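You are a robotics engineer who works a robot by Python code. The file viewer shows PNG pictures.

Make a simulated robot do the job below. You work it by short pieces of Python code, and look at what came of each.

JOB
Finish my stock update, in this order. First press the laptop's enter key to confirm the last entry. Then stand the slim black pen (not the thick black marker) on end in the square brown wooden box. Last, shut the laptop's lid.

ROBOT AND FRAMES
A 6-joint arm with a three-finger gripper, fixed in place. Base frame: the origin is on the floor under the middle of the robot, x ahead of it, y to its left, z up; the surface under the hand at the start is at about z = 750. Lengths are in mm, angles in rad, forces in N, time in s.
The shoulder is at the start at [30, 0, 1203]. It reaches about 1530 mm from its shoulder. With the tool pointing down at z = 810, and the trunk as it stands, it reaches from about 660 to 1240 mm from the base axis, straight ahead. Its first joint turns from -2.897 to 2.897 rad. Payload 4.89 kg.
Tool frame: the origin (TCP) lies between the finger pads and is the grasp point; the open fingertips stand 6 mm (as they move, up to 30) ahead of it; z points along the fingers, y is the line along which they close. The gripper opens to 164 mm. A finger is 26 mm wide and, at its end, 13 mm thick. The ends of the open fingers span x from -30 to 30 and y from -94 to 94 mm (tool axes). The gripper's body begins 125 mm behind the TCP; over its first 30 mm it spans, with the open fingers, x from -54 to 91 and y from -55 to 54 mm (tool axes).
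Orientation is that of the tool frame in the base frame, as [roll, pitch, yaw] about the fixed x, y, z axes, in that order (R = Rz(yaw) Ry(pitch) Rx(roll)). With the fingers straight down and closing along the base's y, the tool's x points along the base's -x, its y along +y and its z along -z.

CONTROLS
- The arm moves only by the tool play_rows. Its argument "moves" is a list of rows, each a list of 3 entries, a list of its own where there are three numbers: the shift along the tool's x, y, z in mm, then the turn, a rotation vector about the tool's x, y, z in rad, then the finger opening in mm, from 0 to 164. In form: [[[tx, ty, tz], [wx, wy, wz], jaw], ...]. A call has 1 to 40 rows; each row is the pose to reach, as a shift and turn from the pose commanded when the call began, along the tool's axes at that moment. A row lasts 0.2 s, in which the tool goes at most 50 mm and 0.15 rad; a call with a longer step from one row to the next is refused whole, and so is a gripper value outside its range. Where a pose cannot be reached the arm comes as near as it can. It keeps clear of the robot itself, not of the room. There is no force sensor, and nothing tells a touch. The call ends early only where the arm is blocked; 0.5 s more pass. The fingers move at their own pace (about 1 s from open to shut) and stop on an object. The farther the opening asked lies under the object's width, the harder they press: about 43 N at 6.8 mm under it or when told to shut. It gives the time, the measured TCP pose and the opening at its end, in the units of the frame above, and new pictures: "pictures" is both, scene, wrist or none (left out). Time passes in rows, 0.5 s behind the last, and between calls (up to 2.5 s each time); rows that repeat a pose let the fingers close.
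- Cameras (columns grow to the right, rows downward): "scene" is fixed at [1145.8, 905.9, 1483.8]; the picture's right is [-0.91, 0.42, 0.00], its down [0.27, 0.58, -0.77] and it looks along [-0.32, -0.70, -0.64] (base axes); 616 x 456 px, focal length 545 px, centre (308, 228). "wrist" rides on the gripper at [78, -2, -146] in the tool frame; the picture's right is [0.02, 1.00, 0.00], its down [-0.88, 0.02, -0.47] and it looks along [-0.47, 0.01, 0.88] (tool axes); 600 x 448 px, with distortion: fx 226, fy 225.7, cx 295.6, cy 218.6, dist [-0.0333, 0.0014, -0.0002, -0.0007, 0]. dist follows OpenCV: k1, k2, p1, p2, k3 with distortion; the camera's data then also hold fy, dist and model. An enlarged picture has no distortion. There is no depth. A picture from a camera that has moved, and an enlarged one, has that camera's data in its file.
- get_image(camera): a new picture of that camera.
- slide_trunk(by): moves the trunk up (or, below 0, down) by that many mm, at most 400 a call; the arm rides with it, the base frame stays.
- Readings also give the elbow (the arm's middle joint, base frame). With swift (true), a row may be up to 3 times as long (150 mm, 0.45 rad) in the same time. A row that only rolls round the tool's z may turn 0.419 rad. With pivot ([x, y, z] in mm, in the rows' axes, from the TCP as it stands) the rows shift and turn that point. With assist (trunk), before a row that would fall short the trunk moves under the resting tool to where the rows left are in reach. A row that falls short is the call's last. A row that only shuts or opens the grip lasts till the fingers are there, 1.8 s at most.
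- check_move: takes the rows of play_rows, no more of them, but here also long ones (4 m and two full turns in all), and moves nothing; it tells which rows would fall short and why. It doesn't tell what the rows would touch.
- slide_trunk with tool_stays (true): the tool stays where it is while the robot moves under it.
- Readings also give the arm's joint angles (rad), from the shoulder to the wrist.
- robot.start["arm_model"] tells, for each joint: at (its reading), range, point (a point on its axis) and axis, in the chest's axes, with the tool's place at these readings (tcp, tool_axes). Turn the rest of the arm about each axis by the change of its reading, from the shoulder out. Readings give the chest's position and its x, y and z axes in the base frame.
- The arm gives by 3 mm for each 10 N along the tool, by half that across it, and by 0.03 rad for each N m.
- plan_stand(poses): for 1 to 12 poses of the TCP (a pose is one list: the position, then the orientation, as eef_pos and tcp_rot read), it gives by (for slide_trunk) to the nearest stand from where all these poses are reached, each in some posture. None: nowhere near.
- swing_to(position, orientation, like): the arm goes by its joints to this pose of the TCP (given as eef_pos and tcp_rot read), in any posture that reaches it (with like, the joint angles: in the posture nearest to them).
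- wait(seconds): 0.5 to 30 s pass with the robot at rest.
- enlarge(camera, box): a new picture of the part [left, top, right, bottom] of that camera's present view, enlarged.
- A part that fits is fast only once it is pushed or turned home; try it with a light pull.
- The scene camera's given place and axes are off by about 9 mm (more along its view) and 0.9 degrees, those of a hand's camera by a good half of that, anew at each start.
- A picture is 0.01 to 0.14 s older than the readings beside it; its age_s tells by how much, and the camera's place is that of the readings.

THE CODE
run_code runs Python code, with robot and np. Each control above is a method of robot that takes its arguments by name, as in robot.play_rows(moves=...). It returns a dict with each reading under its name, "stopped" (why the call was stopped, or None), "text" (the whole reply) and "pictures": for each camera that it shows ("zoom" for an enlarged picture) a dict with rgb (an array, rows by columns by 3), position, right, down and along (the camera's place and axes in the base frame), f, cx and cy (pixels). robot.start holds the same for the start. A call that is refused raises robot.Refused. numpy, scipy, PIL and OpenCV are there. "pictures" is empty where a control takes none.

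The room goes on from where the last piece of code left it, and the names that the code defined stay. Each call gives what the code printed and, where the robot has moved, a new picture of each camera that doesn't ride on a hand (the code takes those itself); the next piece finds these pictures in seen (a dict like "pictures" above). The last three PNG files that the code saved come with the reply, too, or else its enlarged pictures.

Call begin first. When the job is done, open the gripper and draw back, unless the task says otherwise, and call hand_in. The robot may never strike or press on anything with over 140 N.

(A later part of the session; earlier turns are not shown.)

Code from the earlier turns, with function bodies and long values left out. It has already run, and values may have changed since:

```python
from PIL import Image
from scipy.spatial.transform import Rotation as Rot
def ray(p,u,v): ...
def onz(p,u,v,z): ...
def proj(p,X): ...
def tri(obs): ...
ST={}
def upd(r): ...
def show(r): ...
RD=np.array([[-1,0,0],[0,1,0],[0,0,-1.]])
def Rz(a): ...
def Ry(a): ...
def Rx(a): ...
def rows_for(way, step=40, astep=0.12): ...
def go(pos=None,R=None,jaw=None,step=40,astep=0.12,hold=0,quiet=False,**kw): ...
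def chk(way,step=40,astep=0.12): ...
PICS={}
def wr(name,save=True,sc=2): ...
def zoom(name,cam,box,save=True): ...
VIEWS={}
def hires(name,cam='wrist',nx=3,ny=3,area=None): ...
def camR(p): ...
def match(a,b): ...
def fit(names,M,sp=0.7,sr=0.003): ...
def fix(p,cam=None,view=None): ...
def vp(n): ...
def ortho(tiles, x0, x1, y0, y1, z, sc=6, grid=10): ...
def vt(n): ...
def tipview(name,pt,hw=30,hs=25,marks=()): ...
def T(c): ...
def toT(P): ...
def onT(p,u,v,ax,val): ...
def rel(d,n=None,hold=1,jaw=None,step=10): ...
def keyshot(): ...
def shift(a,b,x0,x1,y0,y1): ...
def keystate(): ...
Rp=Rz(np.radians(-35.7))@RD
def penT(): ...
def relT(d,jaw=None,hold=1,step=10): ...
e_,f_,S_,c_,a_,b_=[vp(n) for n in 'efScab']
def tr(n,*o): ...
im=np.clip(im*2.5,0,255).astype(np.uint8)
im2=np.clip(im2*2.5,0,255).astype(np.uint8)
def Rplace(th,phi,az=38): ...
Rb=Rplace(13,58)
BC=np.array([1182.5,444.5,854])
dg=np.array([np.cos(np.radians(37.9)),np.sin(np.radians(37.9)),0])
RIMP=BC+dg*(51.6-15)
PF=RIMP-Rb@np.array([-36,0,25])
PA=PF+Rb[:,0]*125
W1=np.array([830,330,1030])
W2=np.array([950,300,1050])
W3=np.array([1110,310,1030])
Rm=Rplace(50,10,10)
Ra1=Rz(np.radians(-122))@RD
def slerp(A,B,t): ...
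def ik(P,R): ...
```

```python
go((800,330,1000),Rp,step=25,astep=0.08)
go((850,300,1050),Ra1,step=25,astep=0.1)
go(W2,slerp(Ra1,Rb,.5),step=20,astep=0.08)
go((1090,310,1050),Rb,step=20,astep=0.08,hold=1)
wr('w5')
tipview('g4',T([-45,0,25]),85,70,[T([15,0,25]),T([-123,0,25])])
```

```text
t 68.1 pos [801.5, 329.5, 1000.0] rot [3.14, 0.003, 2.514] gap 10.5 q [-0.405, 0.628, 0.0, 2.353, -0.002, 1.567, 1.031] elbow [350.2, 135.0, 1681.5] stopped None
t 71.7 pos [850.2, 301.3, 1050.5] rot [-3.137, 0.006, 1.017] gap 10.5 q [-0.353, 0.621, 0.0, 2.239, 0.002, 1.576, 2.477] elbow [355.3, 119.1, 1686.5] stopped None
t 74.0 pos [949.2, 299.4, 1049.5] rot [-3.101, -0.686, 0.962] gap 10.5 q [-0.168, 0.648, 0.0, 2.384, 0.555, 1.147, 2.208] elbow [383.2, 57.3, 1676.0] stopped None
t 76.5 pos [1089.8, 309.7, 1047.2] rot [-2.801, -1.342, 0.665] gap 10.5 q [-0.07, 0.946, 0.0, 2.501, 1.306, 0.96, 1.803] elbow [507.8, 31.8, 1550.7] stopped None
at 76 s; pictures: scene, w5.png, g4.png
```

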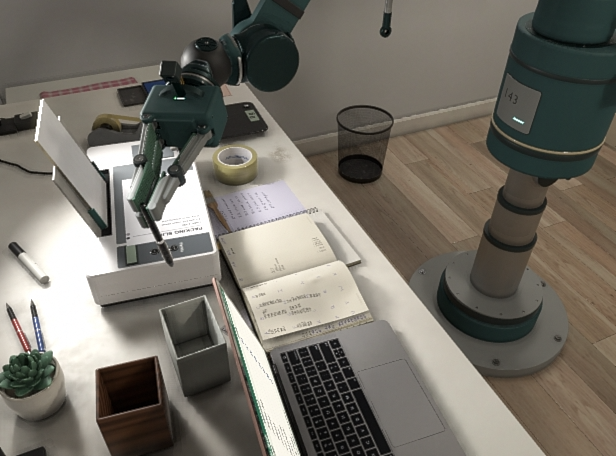

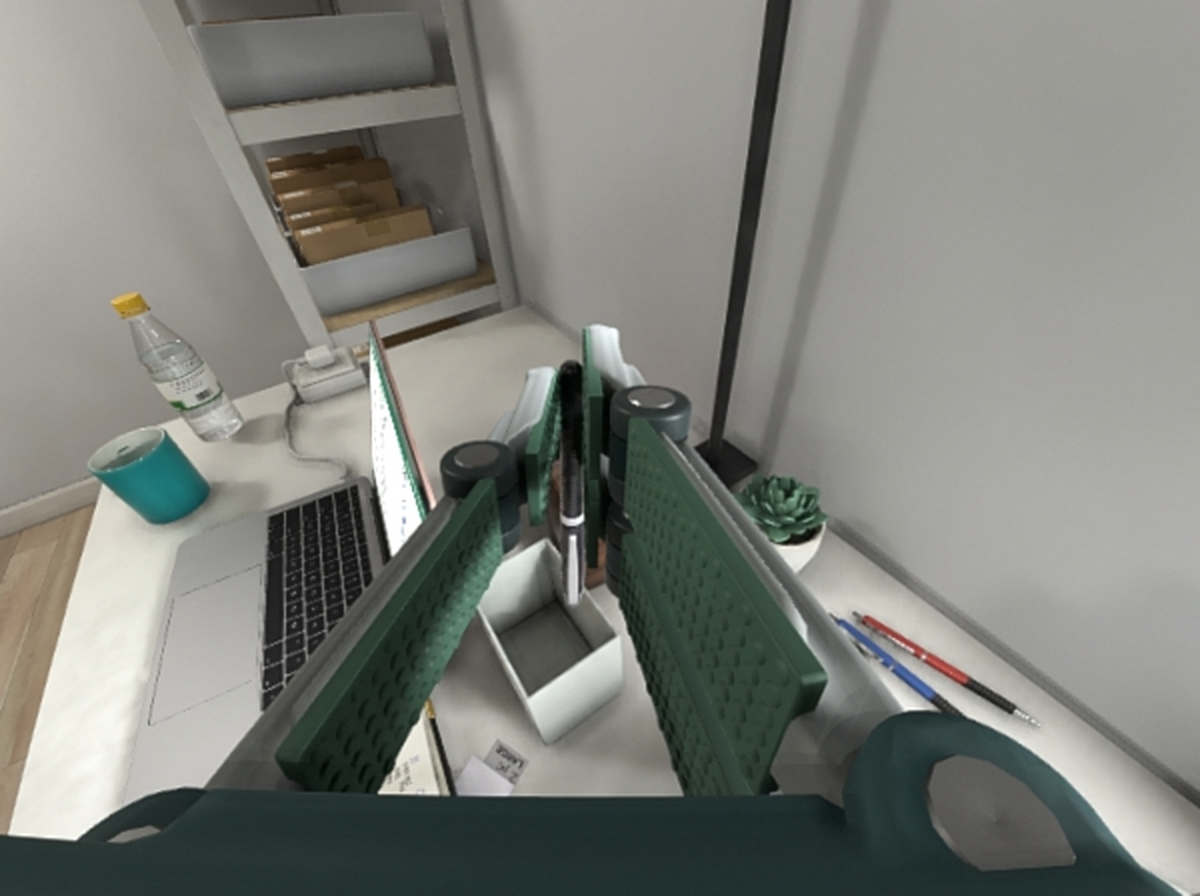

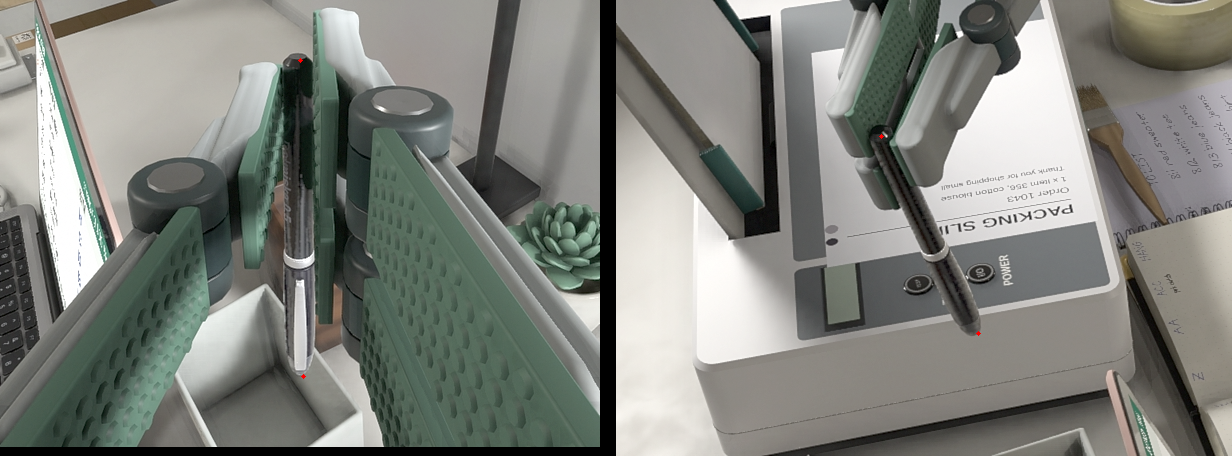

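```python
go(PA+[0,0,10],Rb,step=20,hold=1)
go(PF+Rb[:,0]*100,Rb,step=10,hold=1)
print('foot',T([-123,0,25]))
rim=[(1228.2,480.3,854),(1218.3,398.7,854),(1136.7,409,854),(1147,490,854)]
tipview('g5',T([-100,0,25]),85,70,[T([15,0,25]),T([-123,0,25])]+rim+[RIMP])
```

```text
t 79.2 pos [1227.2, 470.2, 1027.6] rot [-2.806, -1.34, 0.664] gap 10.5 q [-0.211, 1.164, 0.0, 2.257, 1.274, 0.824, 1.854] elbow [563.1, 113.1, 1438.2] stopped None
t 80.5 pos [1223.3, 464.5, 991.2] rot [-2.806, -1.34, 0.666] gap 10.5 q [-0.208, 1.199, 0.0, 2.295, 1.274, 0.829, 1.854] elbow [573.2, 110.9, 1416.7] stopped None
foot [1214.1581  467.7875  866.0616]
at 80 s; pictures: scene, g5.png
```

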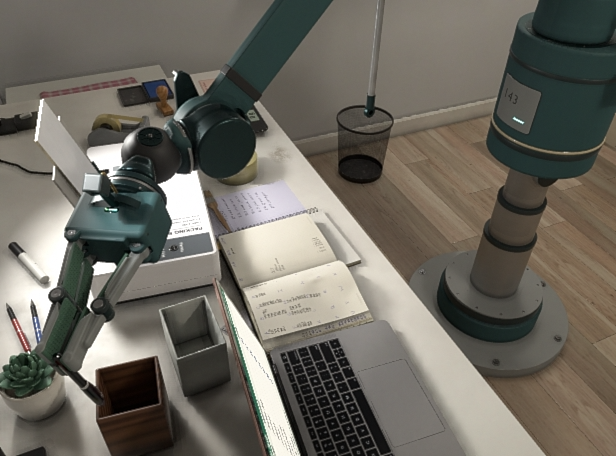

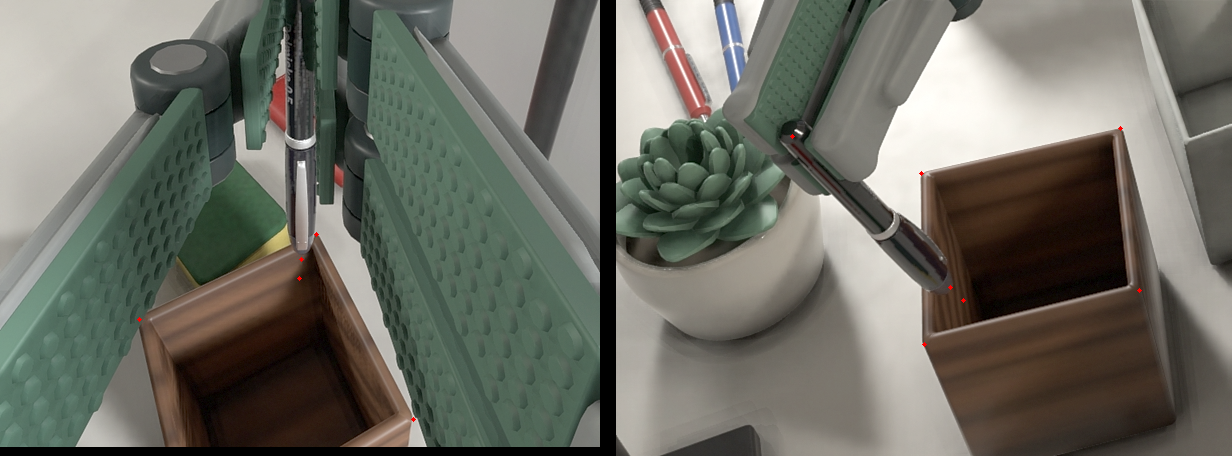

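```python
go(PF+Rb[:,0]*90-dg*6,ST['R'],step=10)
go(PF+Rb[:,0]*25-dg*5,ST['R'],step=10,hold=1)
print('foot',T([-123,0,25]))
tipview('g6',T([-60,0,25]),85,70,[T([15,0,25]),T([-123,0,25])]+rim+[RIMP])
z=zoom('s2','scene',(60,130,300,400))
```

```text
t 81.3 pos [1216.3, 460.5, 981.6] rot [-2.807, -1.342, 0.675] gap 10.5 q [-0.204, 1.203, 0.0, 2.316, 1.279, 0.836, 1.845] elbow [573.8, 111.6, 1416.4] stopped None
t 83.1 pos [1205.4, 451.3, 918.3] rot [-2.803, -1.342, 0.674] gap 10.5 q [-0.197, 1.271, 0.0, 2.381, 1.283, 0.843, 1.841] elbow [583.5, 111.8, 1378.5] stopped None
foot [1196.3646  454.7107  793.1572]
at 83 s; pictures: scene, g6.png, s2.png
```

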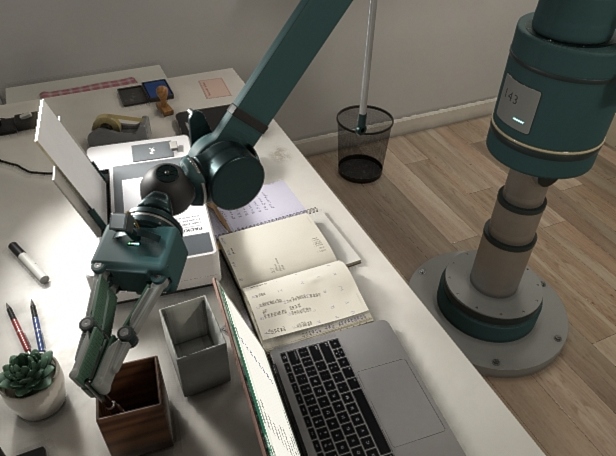

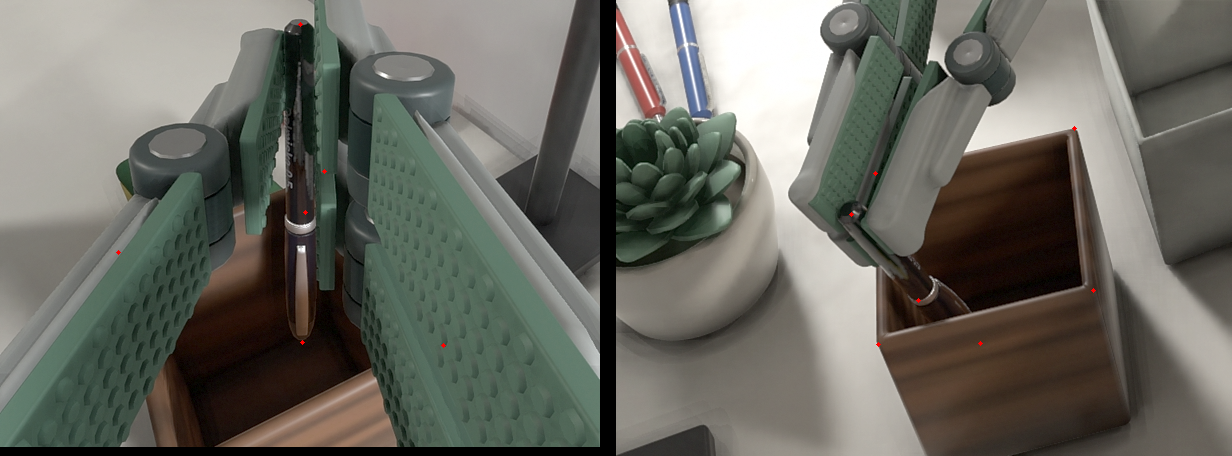

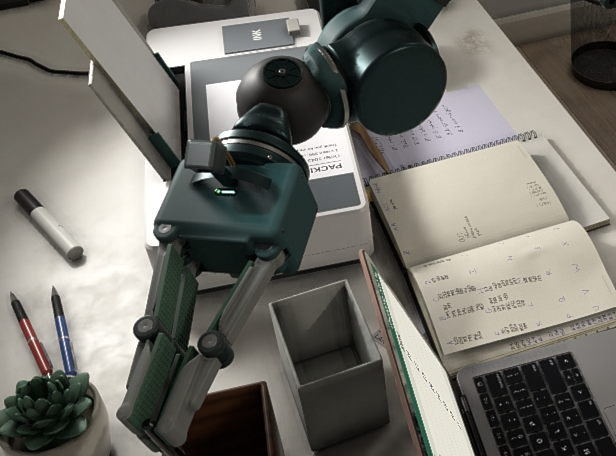

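```python
go(PF+Rb[:,0]*10-dg*2,ST['R'],step=6,hold=1)
go(PF+[0,0,0.5]-dg*1,ST['R'],step=4,hold=1)
print('foot',T([-123,0,25]),'finger',T([-30,18,30]))
tipview('g7',T([-60,0,25]),85,70,[T([15,0,25]),T([-123,0,25])]+rim+[RIMP])
```

```text
t 84.2 pos [1205.0, 452.4, 904.9] rot [-2.805, -1.342, 0.675] gap 10.5 q [-0.199, 1.288, 0.0, 2.391, 1.281, 0.841, 1.843] elbow [589.9, 113.0, 1368.3] stopped None
t 85.0 pos [1203.5, 451.2, 895.7] rot [-2.803, -1.344, 0.674] gap 10.5 q [-0.197, 1.3, 0.0, 2.402, 1.285, 0.841, 1.841] elbow [589.4, 113.3, 1361.8] stopped None
foot [1194.6602  454.7669  770.5476] finger [1228.7012  462.3544  858.7611]
at 85 s; pictures: scene, g7.png
```

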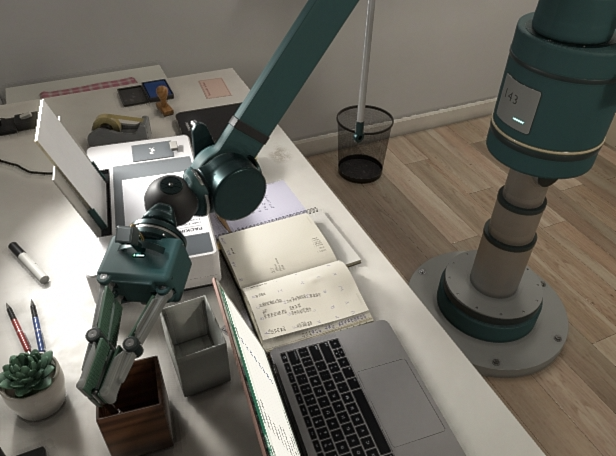

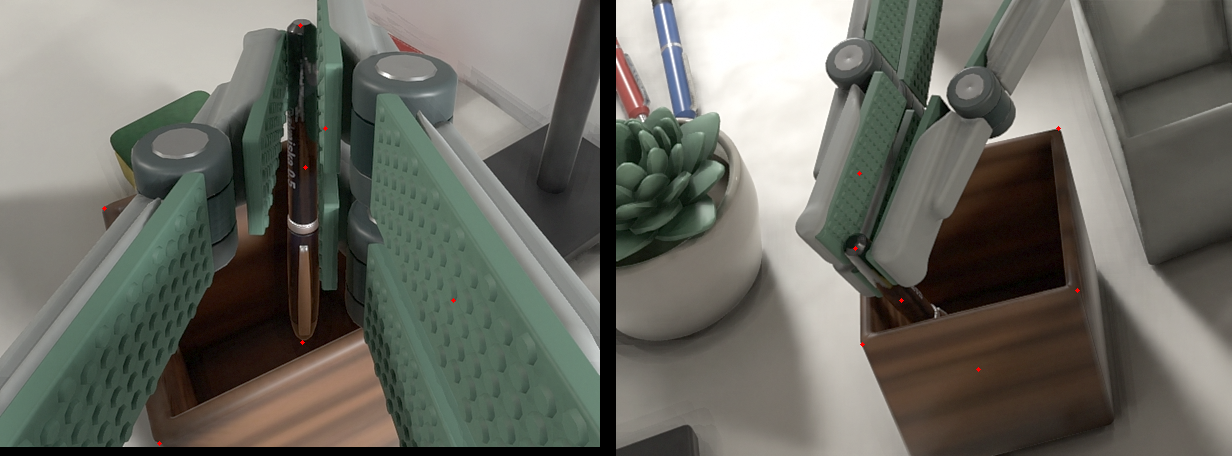

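```python
rel([0.5,0.5,-2])
go(jaw=14,hold=5)
tipview('g8',T([-60,0,25]),85,70)
go(jaw=26,hold=3)
tipview('g9',T([-60,0,25]),85,70)
```

```text
t 85.7 pos [1203.9, 451.1, 893.7] rot [-2.805, -1.342, 0.675] gap 10.5 q [-0.197, 1.302, 0.0, 2.4, 1.281, 0.843, 1.843] elbow [589.5, 111.7, 1357.7] stopped None
t 87.4 pos [1203.9, 451.1, 893.8] rot [-2.788, -1.349, 0.657] gap 14.0 q [-0.197, 1.306, 0.0, 2.4, 1.293, 0.841, 1.836] elbow [589.2, 109.7, 1356.7] stopped None
t 88.8 pos [1203.9, 451.1, 893.8] rot [-2.788, -1.349, 0.657] gap 26.0 q [-0.197, 1.306, 0.0, 2.4, 1.293, 0.841, 1.836] elbow [589.2, 109.7, 1356.7] stopped None
at 89 s; pictures: scene, g8.png, g9.png
```

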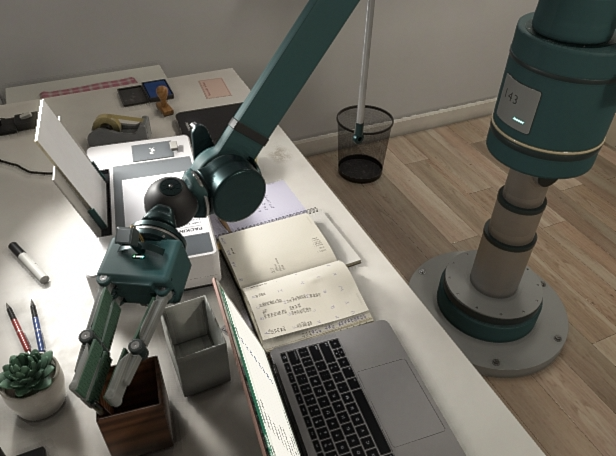

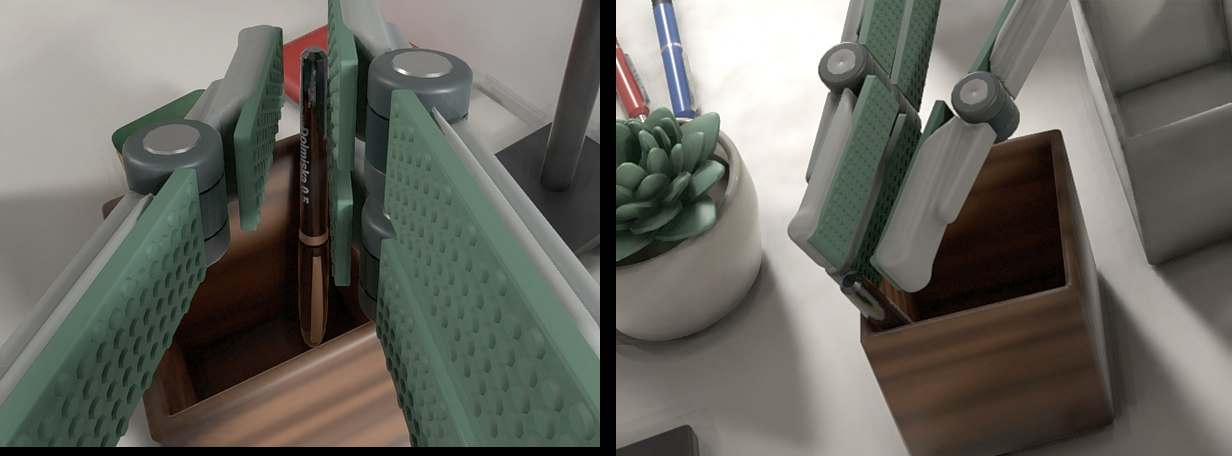

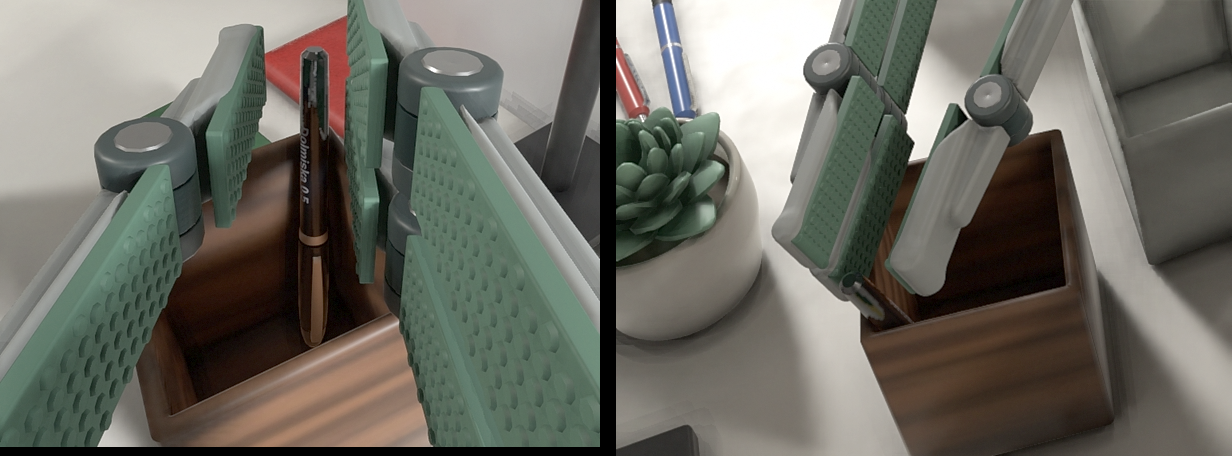

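```python
relT([8,0,-25],step=8)
go(ST['pos']+[-20,-30,110],ST['R'],step=20)
go((1090,310,1050),Rb,jaw=120,step=25,hold=1)
tipview('g10',np.array([1195,455,830]),70,60)
```

```text
t 90.0 pos [1190.6, 432.0, 906.5] rot [-2.789, -1.351, 0.659] gap 26.0 q [-0.182, 1.267, 0.0, 2.424, 1.295, 0.857, 1.831] elbow [588.0, 101.2, 1380.7] stopped None
t 91.7 pos [1171.4, 404.0, 1017.2] rot [-2.802, -1.343, 0.668] gap 26.0 q [-0.157, 1.091, 0.0, 2.384, 1.293, 0.88, 1.827] elbow [551.2, 83.9, 1477.2] stopped None
t 93.5 pos [1091.2, 306.5, 1050.6] rot [-2.783, -1.35, 0.647] gap 120.0 q [-0.065, 0.948, 0.0, 2.499, 1.319, 0.963, 1.794] elbow [509.9, 33.2, 1548.1] stopped None
at 93 s; pictures: scene, g10.png
```

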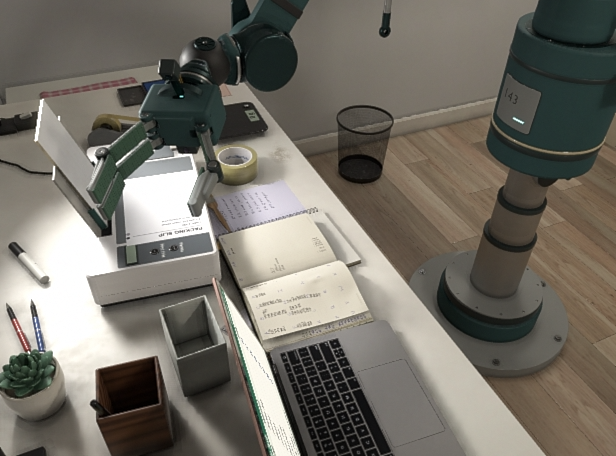

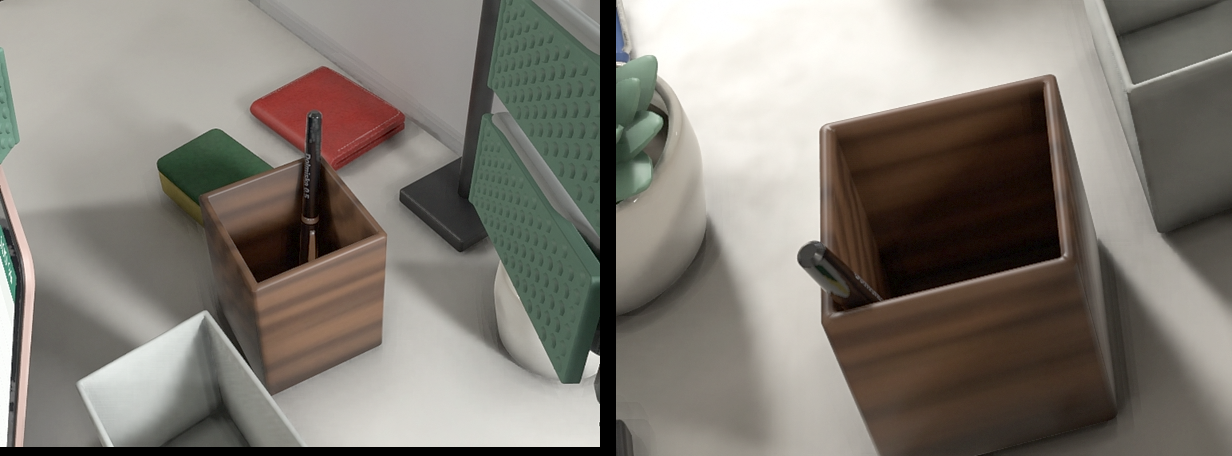

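```python
go((950,300,1070),slerp(Ra1,Rb,.5),step=30,astep=0.1)
go((850,300,1060),Ra1,step=30,astep=0.1)
go((850,395,1020),RD,jaw=164,step=30,astep=0.12,hold=1)
hires('j',area=(150,30,480,330),nx=3,ny=3)
Image.fromarray(PICS['j']['rgb']).resize((1200,896),Image.LANCZOS).save('j.png')
a=ortho(vt('a'),740,1000,340,460,765,sc=3.5,grid=20);b=ortho([fix(t) for t in VIEWS['j']['tiles']],740,1000,340,460,765,sc=3.5,grid=20)
Image.fromarray(np.hstack([a,b])).save('cmp.png')
```

```text
t 95.4 pos [951.2, 301.0, 1069.0] rot [-3.102, -0.675, 0.964] gap 120.0 q [-0.169, 0.625, 0.0, 2.347, 0.548, 1.152, 2.211] elbow [370.8, 59.3, 1685.3] stopped None
t 97.3 pos [847.5, 299.1, 1059.1] rot [3.139, 0.002, 1.016] gap 120.0 q [-0.353, 0.606, 0.0, 2.227, -0.002, 1.569, 2.478] elbow [345.7, 118.8, 1692.5] stopped None
t 101.2 pos [851.8, 395.5, 1020.4] rot [3.139, -0.003, -3.141] gap 163.7 q [-0.449, 0.702, 0.0, 2.238, 0.002, 1.574, 0.45] elbow [373.2, 167.5, 1655.6] stopped None
j 4256
at 101 s; pictures: scene, j.png, cmp.png
```

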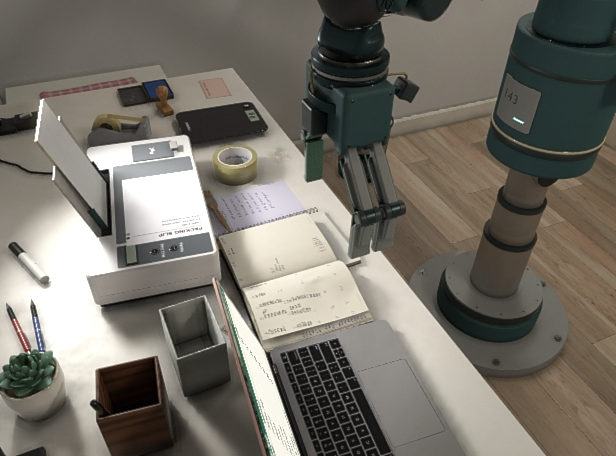

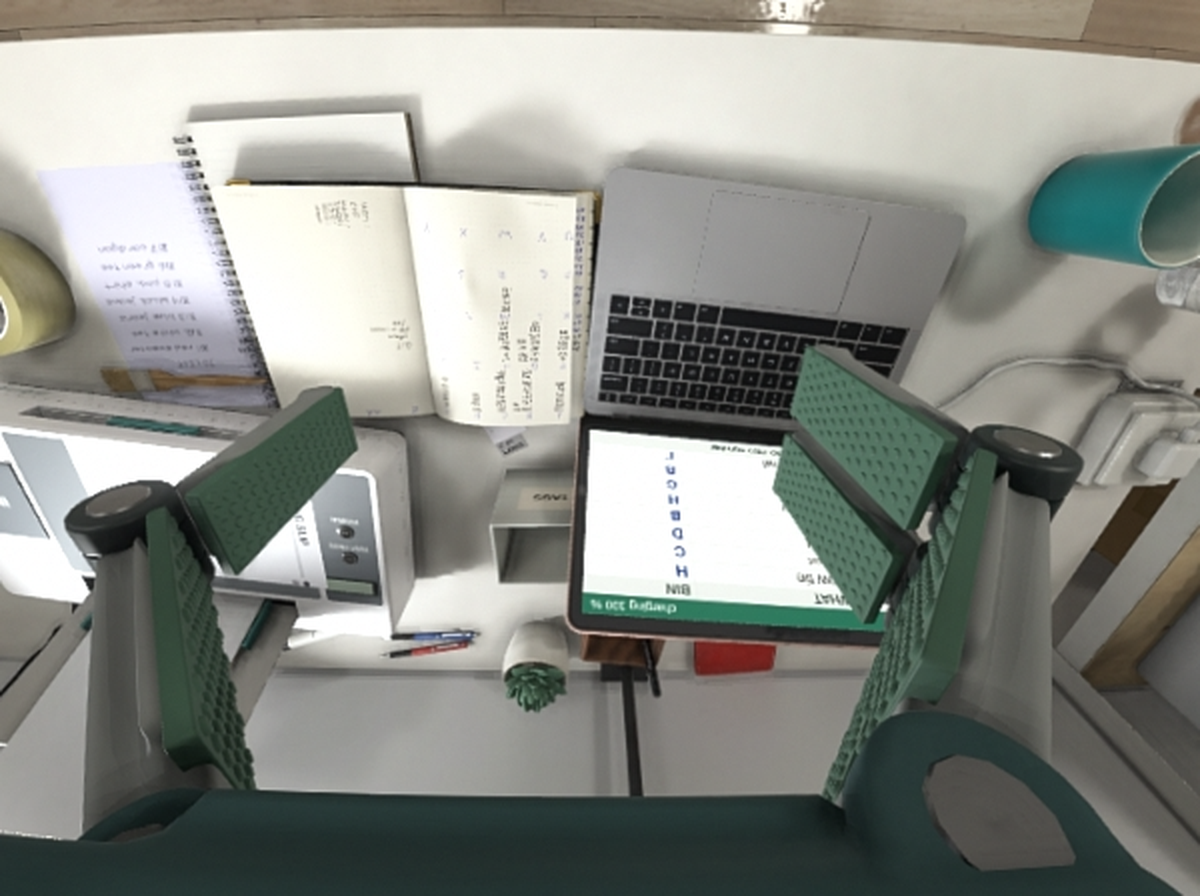

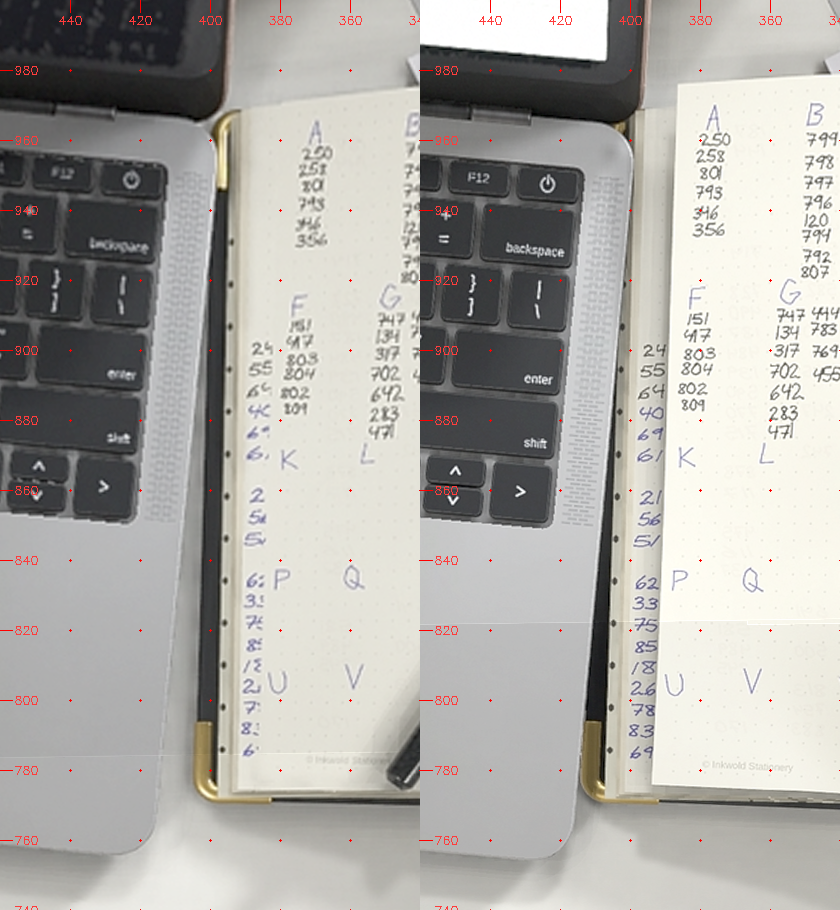

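```python
Rl=Rz(np.radians(-5.1))@RD
H=np.array([978.7,551.5,763.]);F=Rl[:,0].copy();UP=np.array([0,0,1.]);C=np.array([30,6,25.])
def lidpt(a,r=183,t=6):
    a=np.radians(a);return H+r*(np.cos(a)*F+np.sin(a)*UP)+t*(-np.sin(a)*F+np.cos(a)*UP)
def lidtcp(a,**k):return lidpt(a,**k)-Rl@C
st=lidtcp(122);print(st,lidtcp(0))
chk([((900,540,1040),Rl,0),((st[0],st[1],1040),Rl,0),(st,Rl,0)]+[(lidtcp(a),Rl,0) for a in (100,80,60,40,20,0)])
go((900,540,1040),Rl,jaw=0,step=30,hold=2)
go((st[0],st[1],1030),Rl,step=30,hold=1)
go(st+[0,0,45],Rl,step=15,hold=1)
wr('w6')
```

```text
[1109.7073  533.7841  940.0133] [825.7724 559.1246 794.    ]
every row is in reach
t 103.3 pos [899.6, 539.6, 1041.0] rot [-3.138, 0.002, 3.052] gap 0.0 q [-0.557, 0.841, 0.0, 2.065, -0.003, 1.573, 0.648] elbow [403.9, 232.8, 1597.0] stopped None
t 105.7 pos [1109.3, 531.8, 1028.4] rot [3.135, -0.003, 3.051] gap 0.0 q [-0.457, 1.234, 0.0, 1.705, 0.007, 1.569, 0.548] elbow [533.1, 247.8, 1399.8] stopped None
t 106.8 pos [1110.5, 535.3, 985.1] rot [3.141, -0.005, 3.051] gap 0.0 q [-0.459, 1.276, 0.0, 1.742, 0.002, 1.574, 0.552] elbow [538.5, 252.8, 1376.8] stopped None
at 107 s; pictures: scene, w6.png
```

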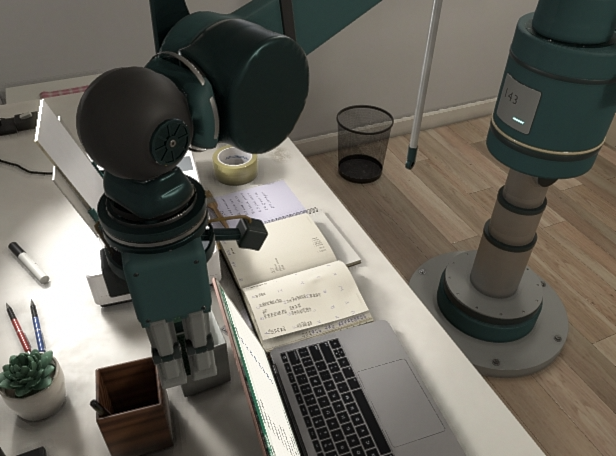

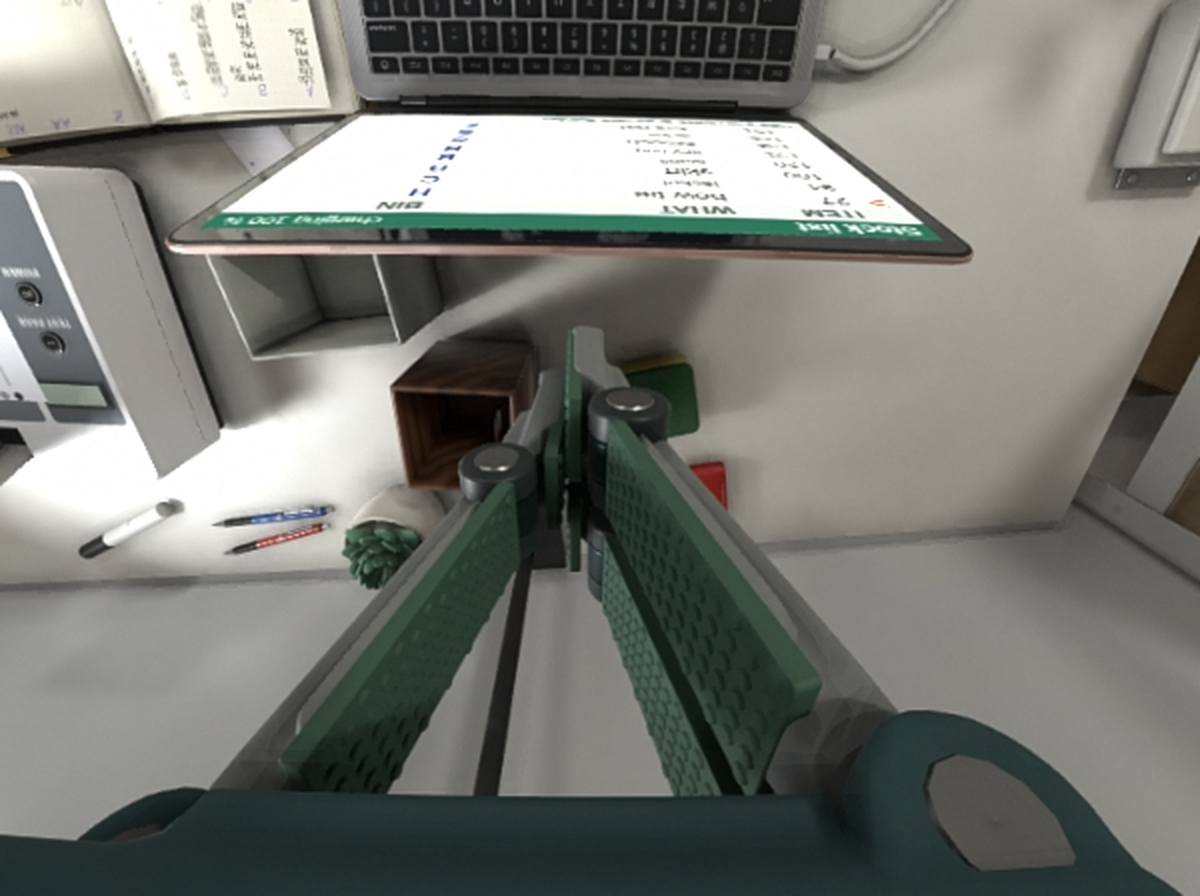

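```python
def arc(a0,a1,da=3,hold=1,**k):
    n=int(np.ceil(abs(a1-a0)/da));way=[(lidtcp(a,**k),ST['R'],0) for a in np.linspace(a0,a1,n+1)[1:]]
    rows=rows_for(way,step=50);rows+=[rows[-1]]*hold
    r=robot.play_rows(moves=rows);upd(r);show(r);print('aim',lidtcp(a1,**k));return r
go(st,ST['R'],step=12,hold=1)
arc(122,80)
wr('w7')
```

```text
t 107.9 pos [1110.6, 533.3, 940.6] rot [3.141, -0.005, 3.051] gap 0.0 q [-0.459, 1.306, 0.0, 1.792, 0.002, 1.573, 0.55] elbow [542.3, 252.0, 1360.7] stopped None
t 110.9 pos [980.4, 545.3, 969.8] rot [3.139, 0.006, 3.049] gap 0.0 q [-0.522, 1.025, 0.0, 2.037, -0.002, 1.566, 0.614] elbow [470.4, 252.1, 1510.6] stopped None
aim [982.2815 545.1565 969.2617]
at 111 s; pictures: scene, w7.png
```

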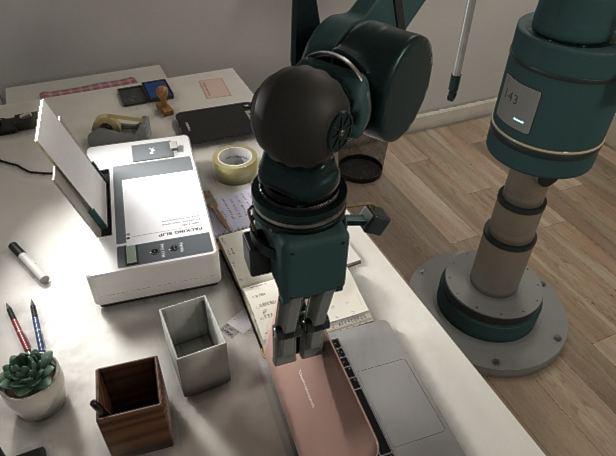

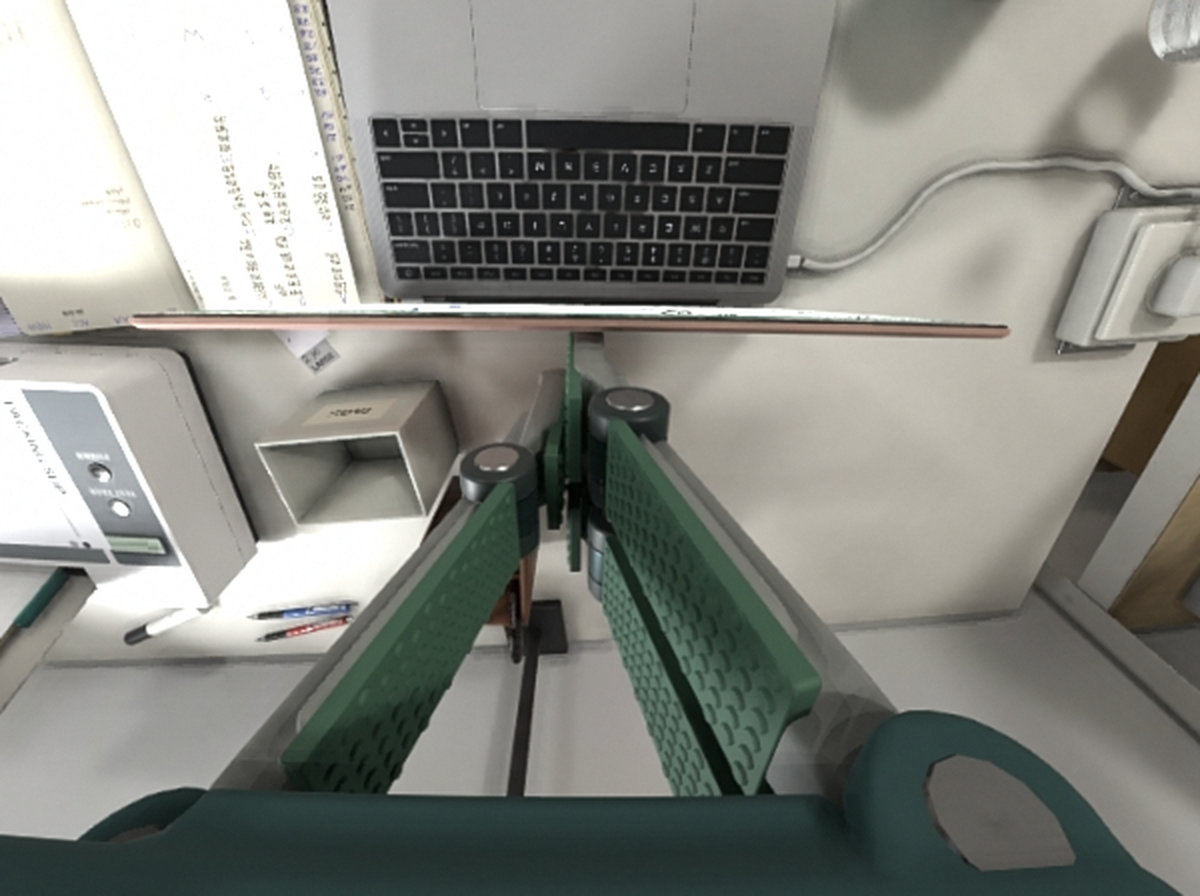

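```python
arc(80,40)
arc(40,10,da=2.5)
wr('w8')
tipview('l1',lidpt(5),100,75)
```

```text
t 114.1 pos [873.5, 554.6, 909.6] rot [3.14, -0.001, 3.051] gap 0.0 q [-0.581, 0.949, 0.0, 2.244, 0.002, 1.571, 0.672] elbow [433.7, 264.9, 1547.1] stopped None
aim [872.2582 554.9758 910.2264]
t 116.7 pos [828.8, 559.2, 825.7] rot [3.141, -0.004, 3.051] gap 0.0 q [-0.611, 1.004, 0.0, 2.384, 0.002, 1.573, 0.702] elbow [439.9, 290.0, 1519.6] stopped None
aim [829.5793 558.7848 825.6865]
at 117 s; pictures: scene, w8.png, l1.png
```

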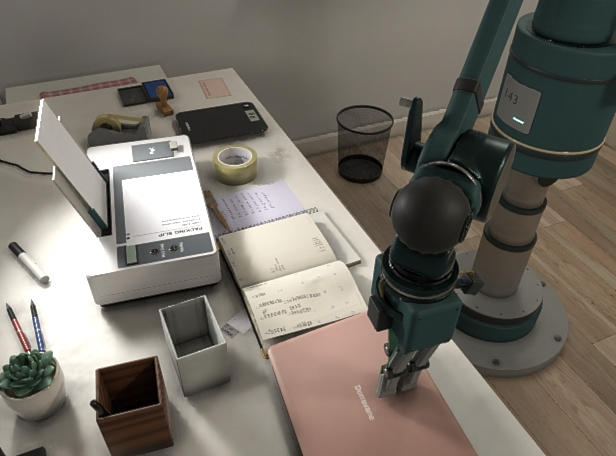

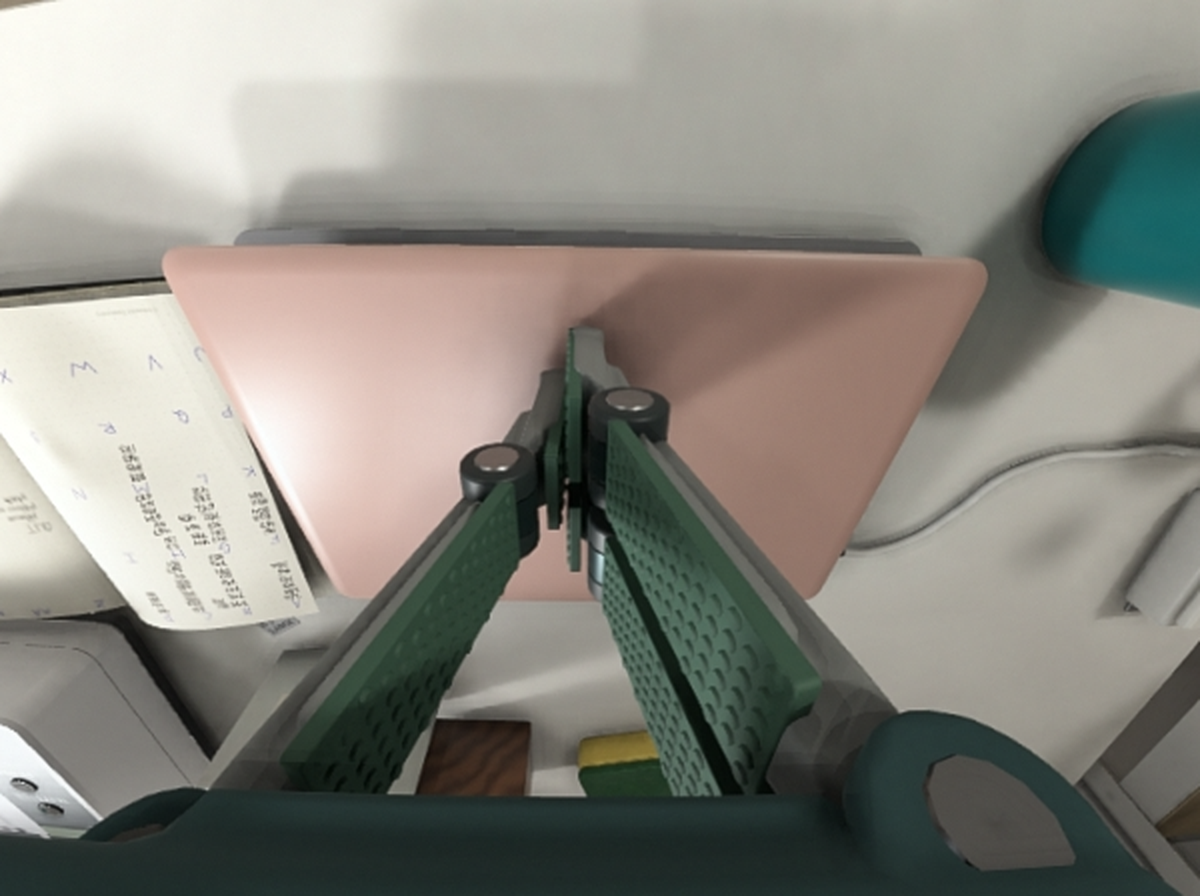

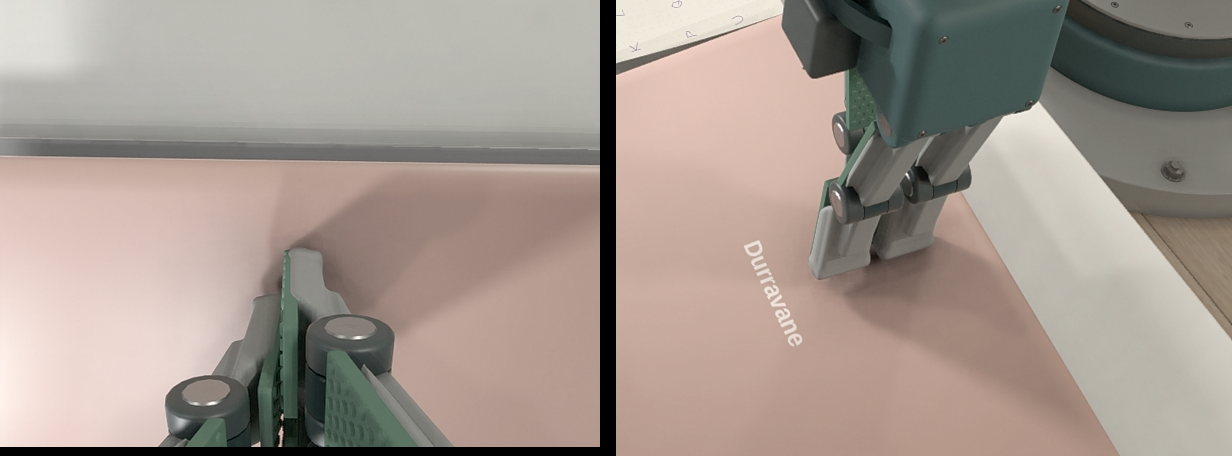

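```python
arc(10,2.5,da=1.5)
cz=ST['pos'][2]
for i in range(6):
    rel([0,0,-2.5]);cz-=2.5;print('cmd',cz,'lag',ST['pos'][2]-cz)
    if ST['pos'][2]-cz>2.2:break
wr('w9')
```

```text
t 118.0 pos [826.2, 559.5, 802.9] rot [3.141, -0.004, 3.051] gap 0.0 q [-0.611, 1.031, 0.0, 2.41, 0.003, 1.573, 0.702] elbow [448.6, 292.2, 1502.9] stopped None
aim [826.2065 559.0858 801.9766]
t 118.5 pos [827.5, 557.7, 799.1] rot [3.141, -0.004, 3.051] gap 0.0 q [-0.609, 1.035, 0.0, 2.414, 0.003, 1.573, 0.702] elbow [448.7, 289.8, 1506.1] stopped None
cmd 800.4 lag -1.2999999999999545
t 119.2 pos [827.1, 557.9, 798.0] rot [3.141, -0.004, 3.051] gap 0.0 q [-0.611, 1.038, 0.0, 2.416, 0.002, 1.573, 0.702] elbow [448.4, 292.6, 1501.7] stopped None
cmd 797.9 lag 0.10000000000002274
t 119.7 pos [827.0, 557.8, 797.8] rot [-3.141, 0.0, 3.05] gap 0.0 q [-0.611, 1.038, 0.0, 2.417, 0.0, 1.571, 0.702] elbow [448.4, 292.6, 1501.7] stopped None
cmd 795.4 lag 2.3999999999999773
at 120 s; pictures: scene, w9.png
```

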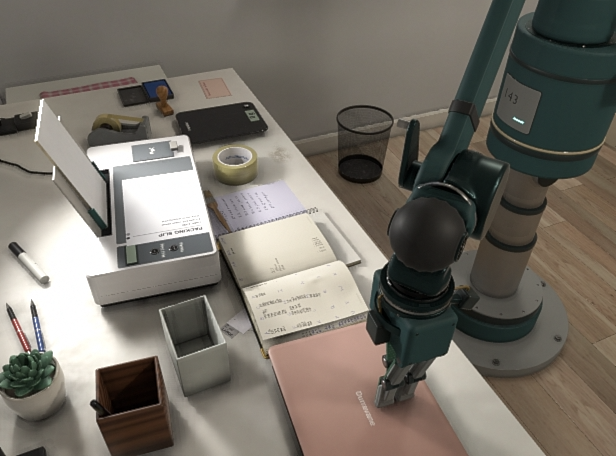

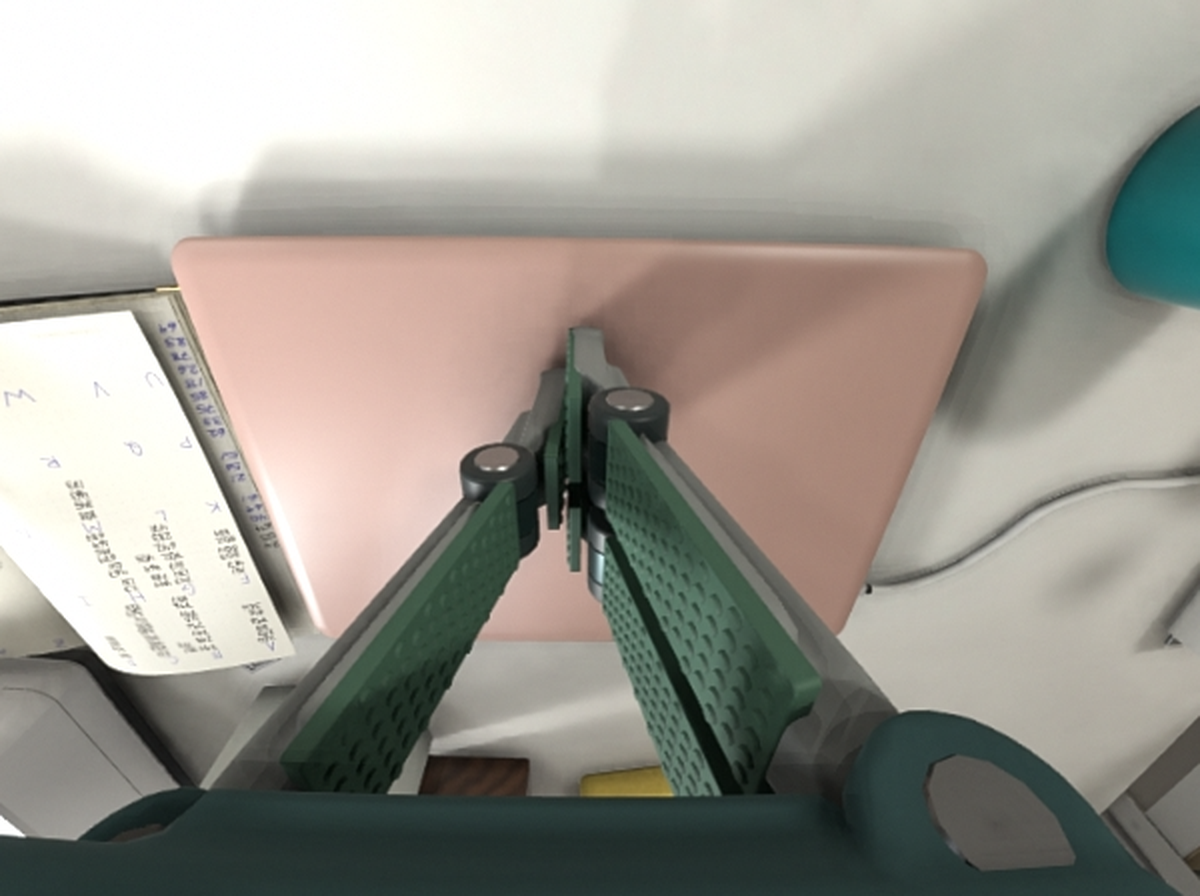

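```python
rel([0,0,25],step=8)
rel([-20,0,90],step=30)
Rv=Rz(np.radians(-5))@Ry(-0.6)@RD
chk([((730,540,880),Rv,164)])
go((730,540,880),Rv,jaw=164,step=20,astep=0.1,hold=3)
p=fix(wr('w10'))
uv=proj(p,[[757,415,765],[785,715,765]]);print(uv)
u,v=uv.mean(0)
zoom('seam','wrist',(int(uv[0,0]-20),int(max(0,uv[0,1]-45)),int(uv[0,0]+140),int(max(0,uv[0,1]-45)+120)))
```

```text
t 120.9 pos [828.2, 558.8, 818.4] rot [-3.141, -0.003, 3.05] gap 0.0 q [-0.611, 1.011, 0.0, 2.395, 0.002, 1.573, 0.703] elbow [440.9, 287.1, 1514.8] stopped None
t 122.2 pos [807.9, 558.4, 909.8] rot [-3.141, -0.001, 3.05] gap 0.0 q [-0.623, 0.881, 0.0, 2.321, 0.002, 1.573, 0.714] elbow [403.8, 268.0, 1581.8] stopped None
every row is in reach
t 124.4 pos [729.3, 541.0, 881.8] rot [-3.141, 0.6, 3.058] gap 164.2 q [-0.806, 0.799, 0.0, 2.683, -0.49, 1.206, 0.983] elbow [323.5, 305.2, 1617.0] stopped None
[[178.0061 137.654 ]
 [444.4115 143.337 ]]
at 124 s; pictures: scene, w10.png, seam.png
```

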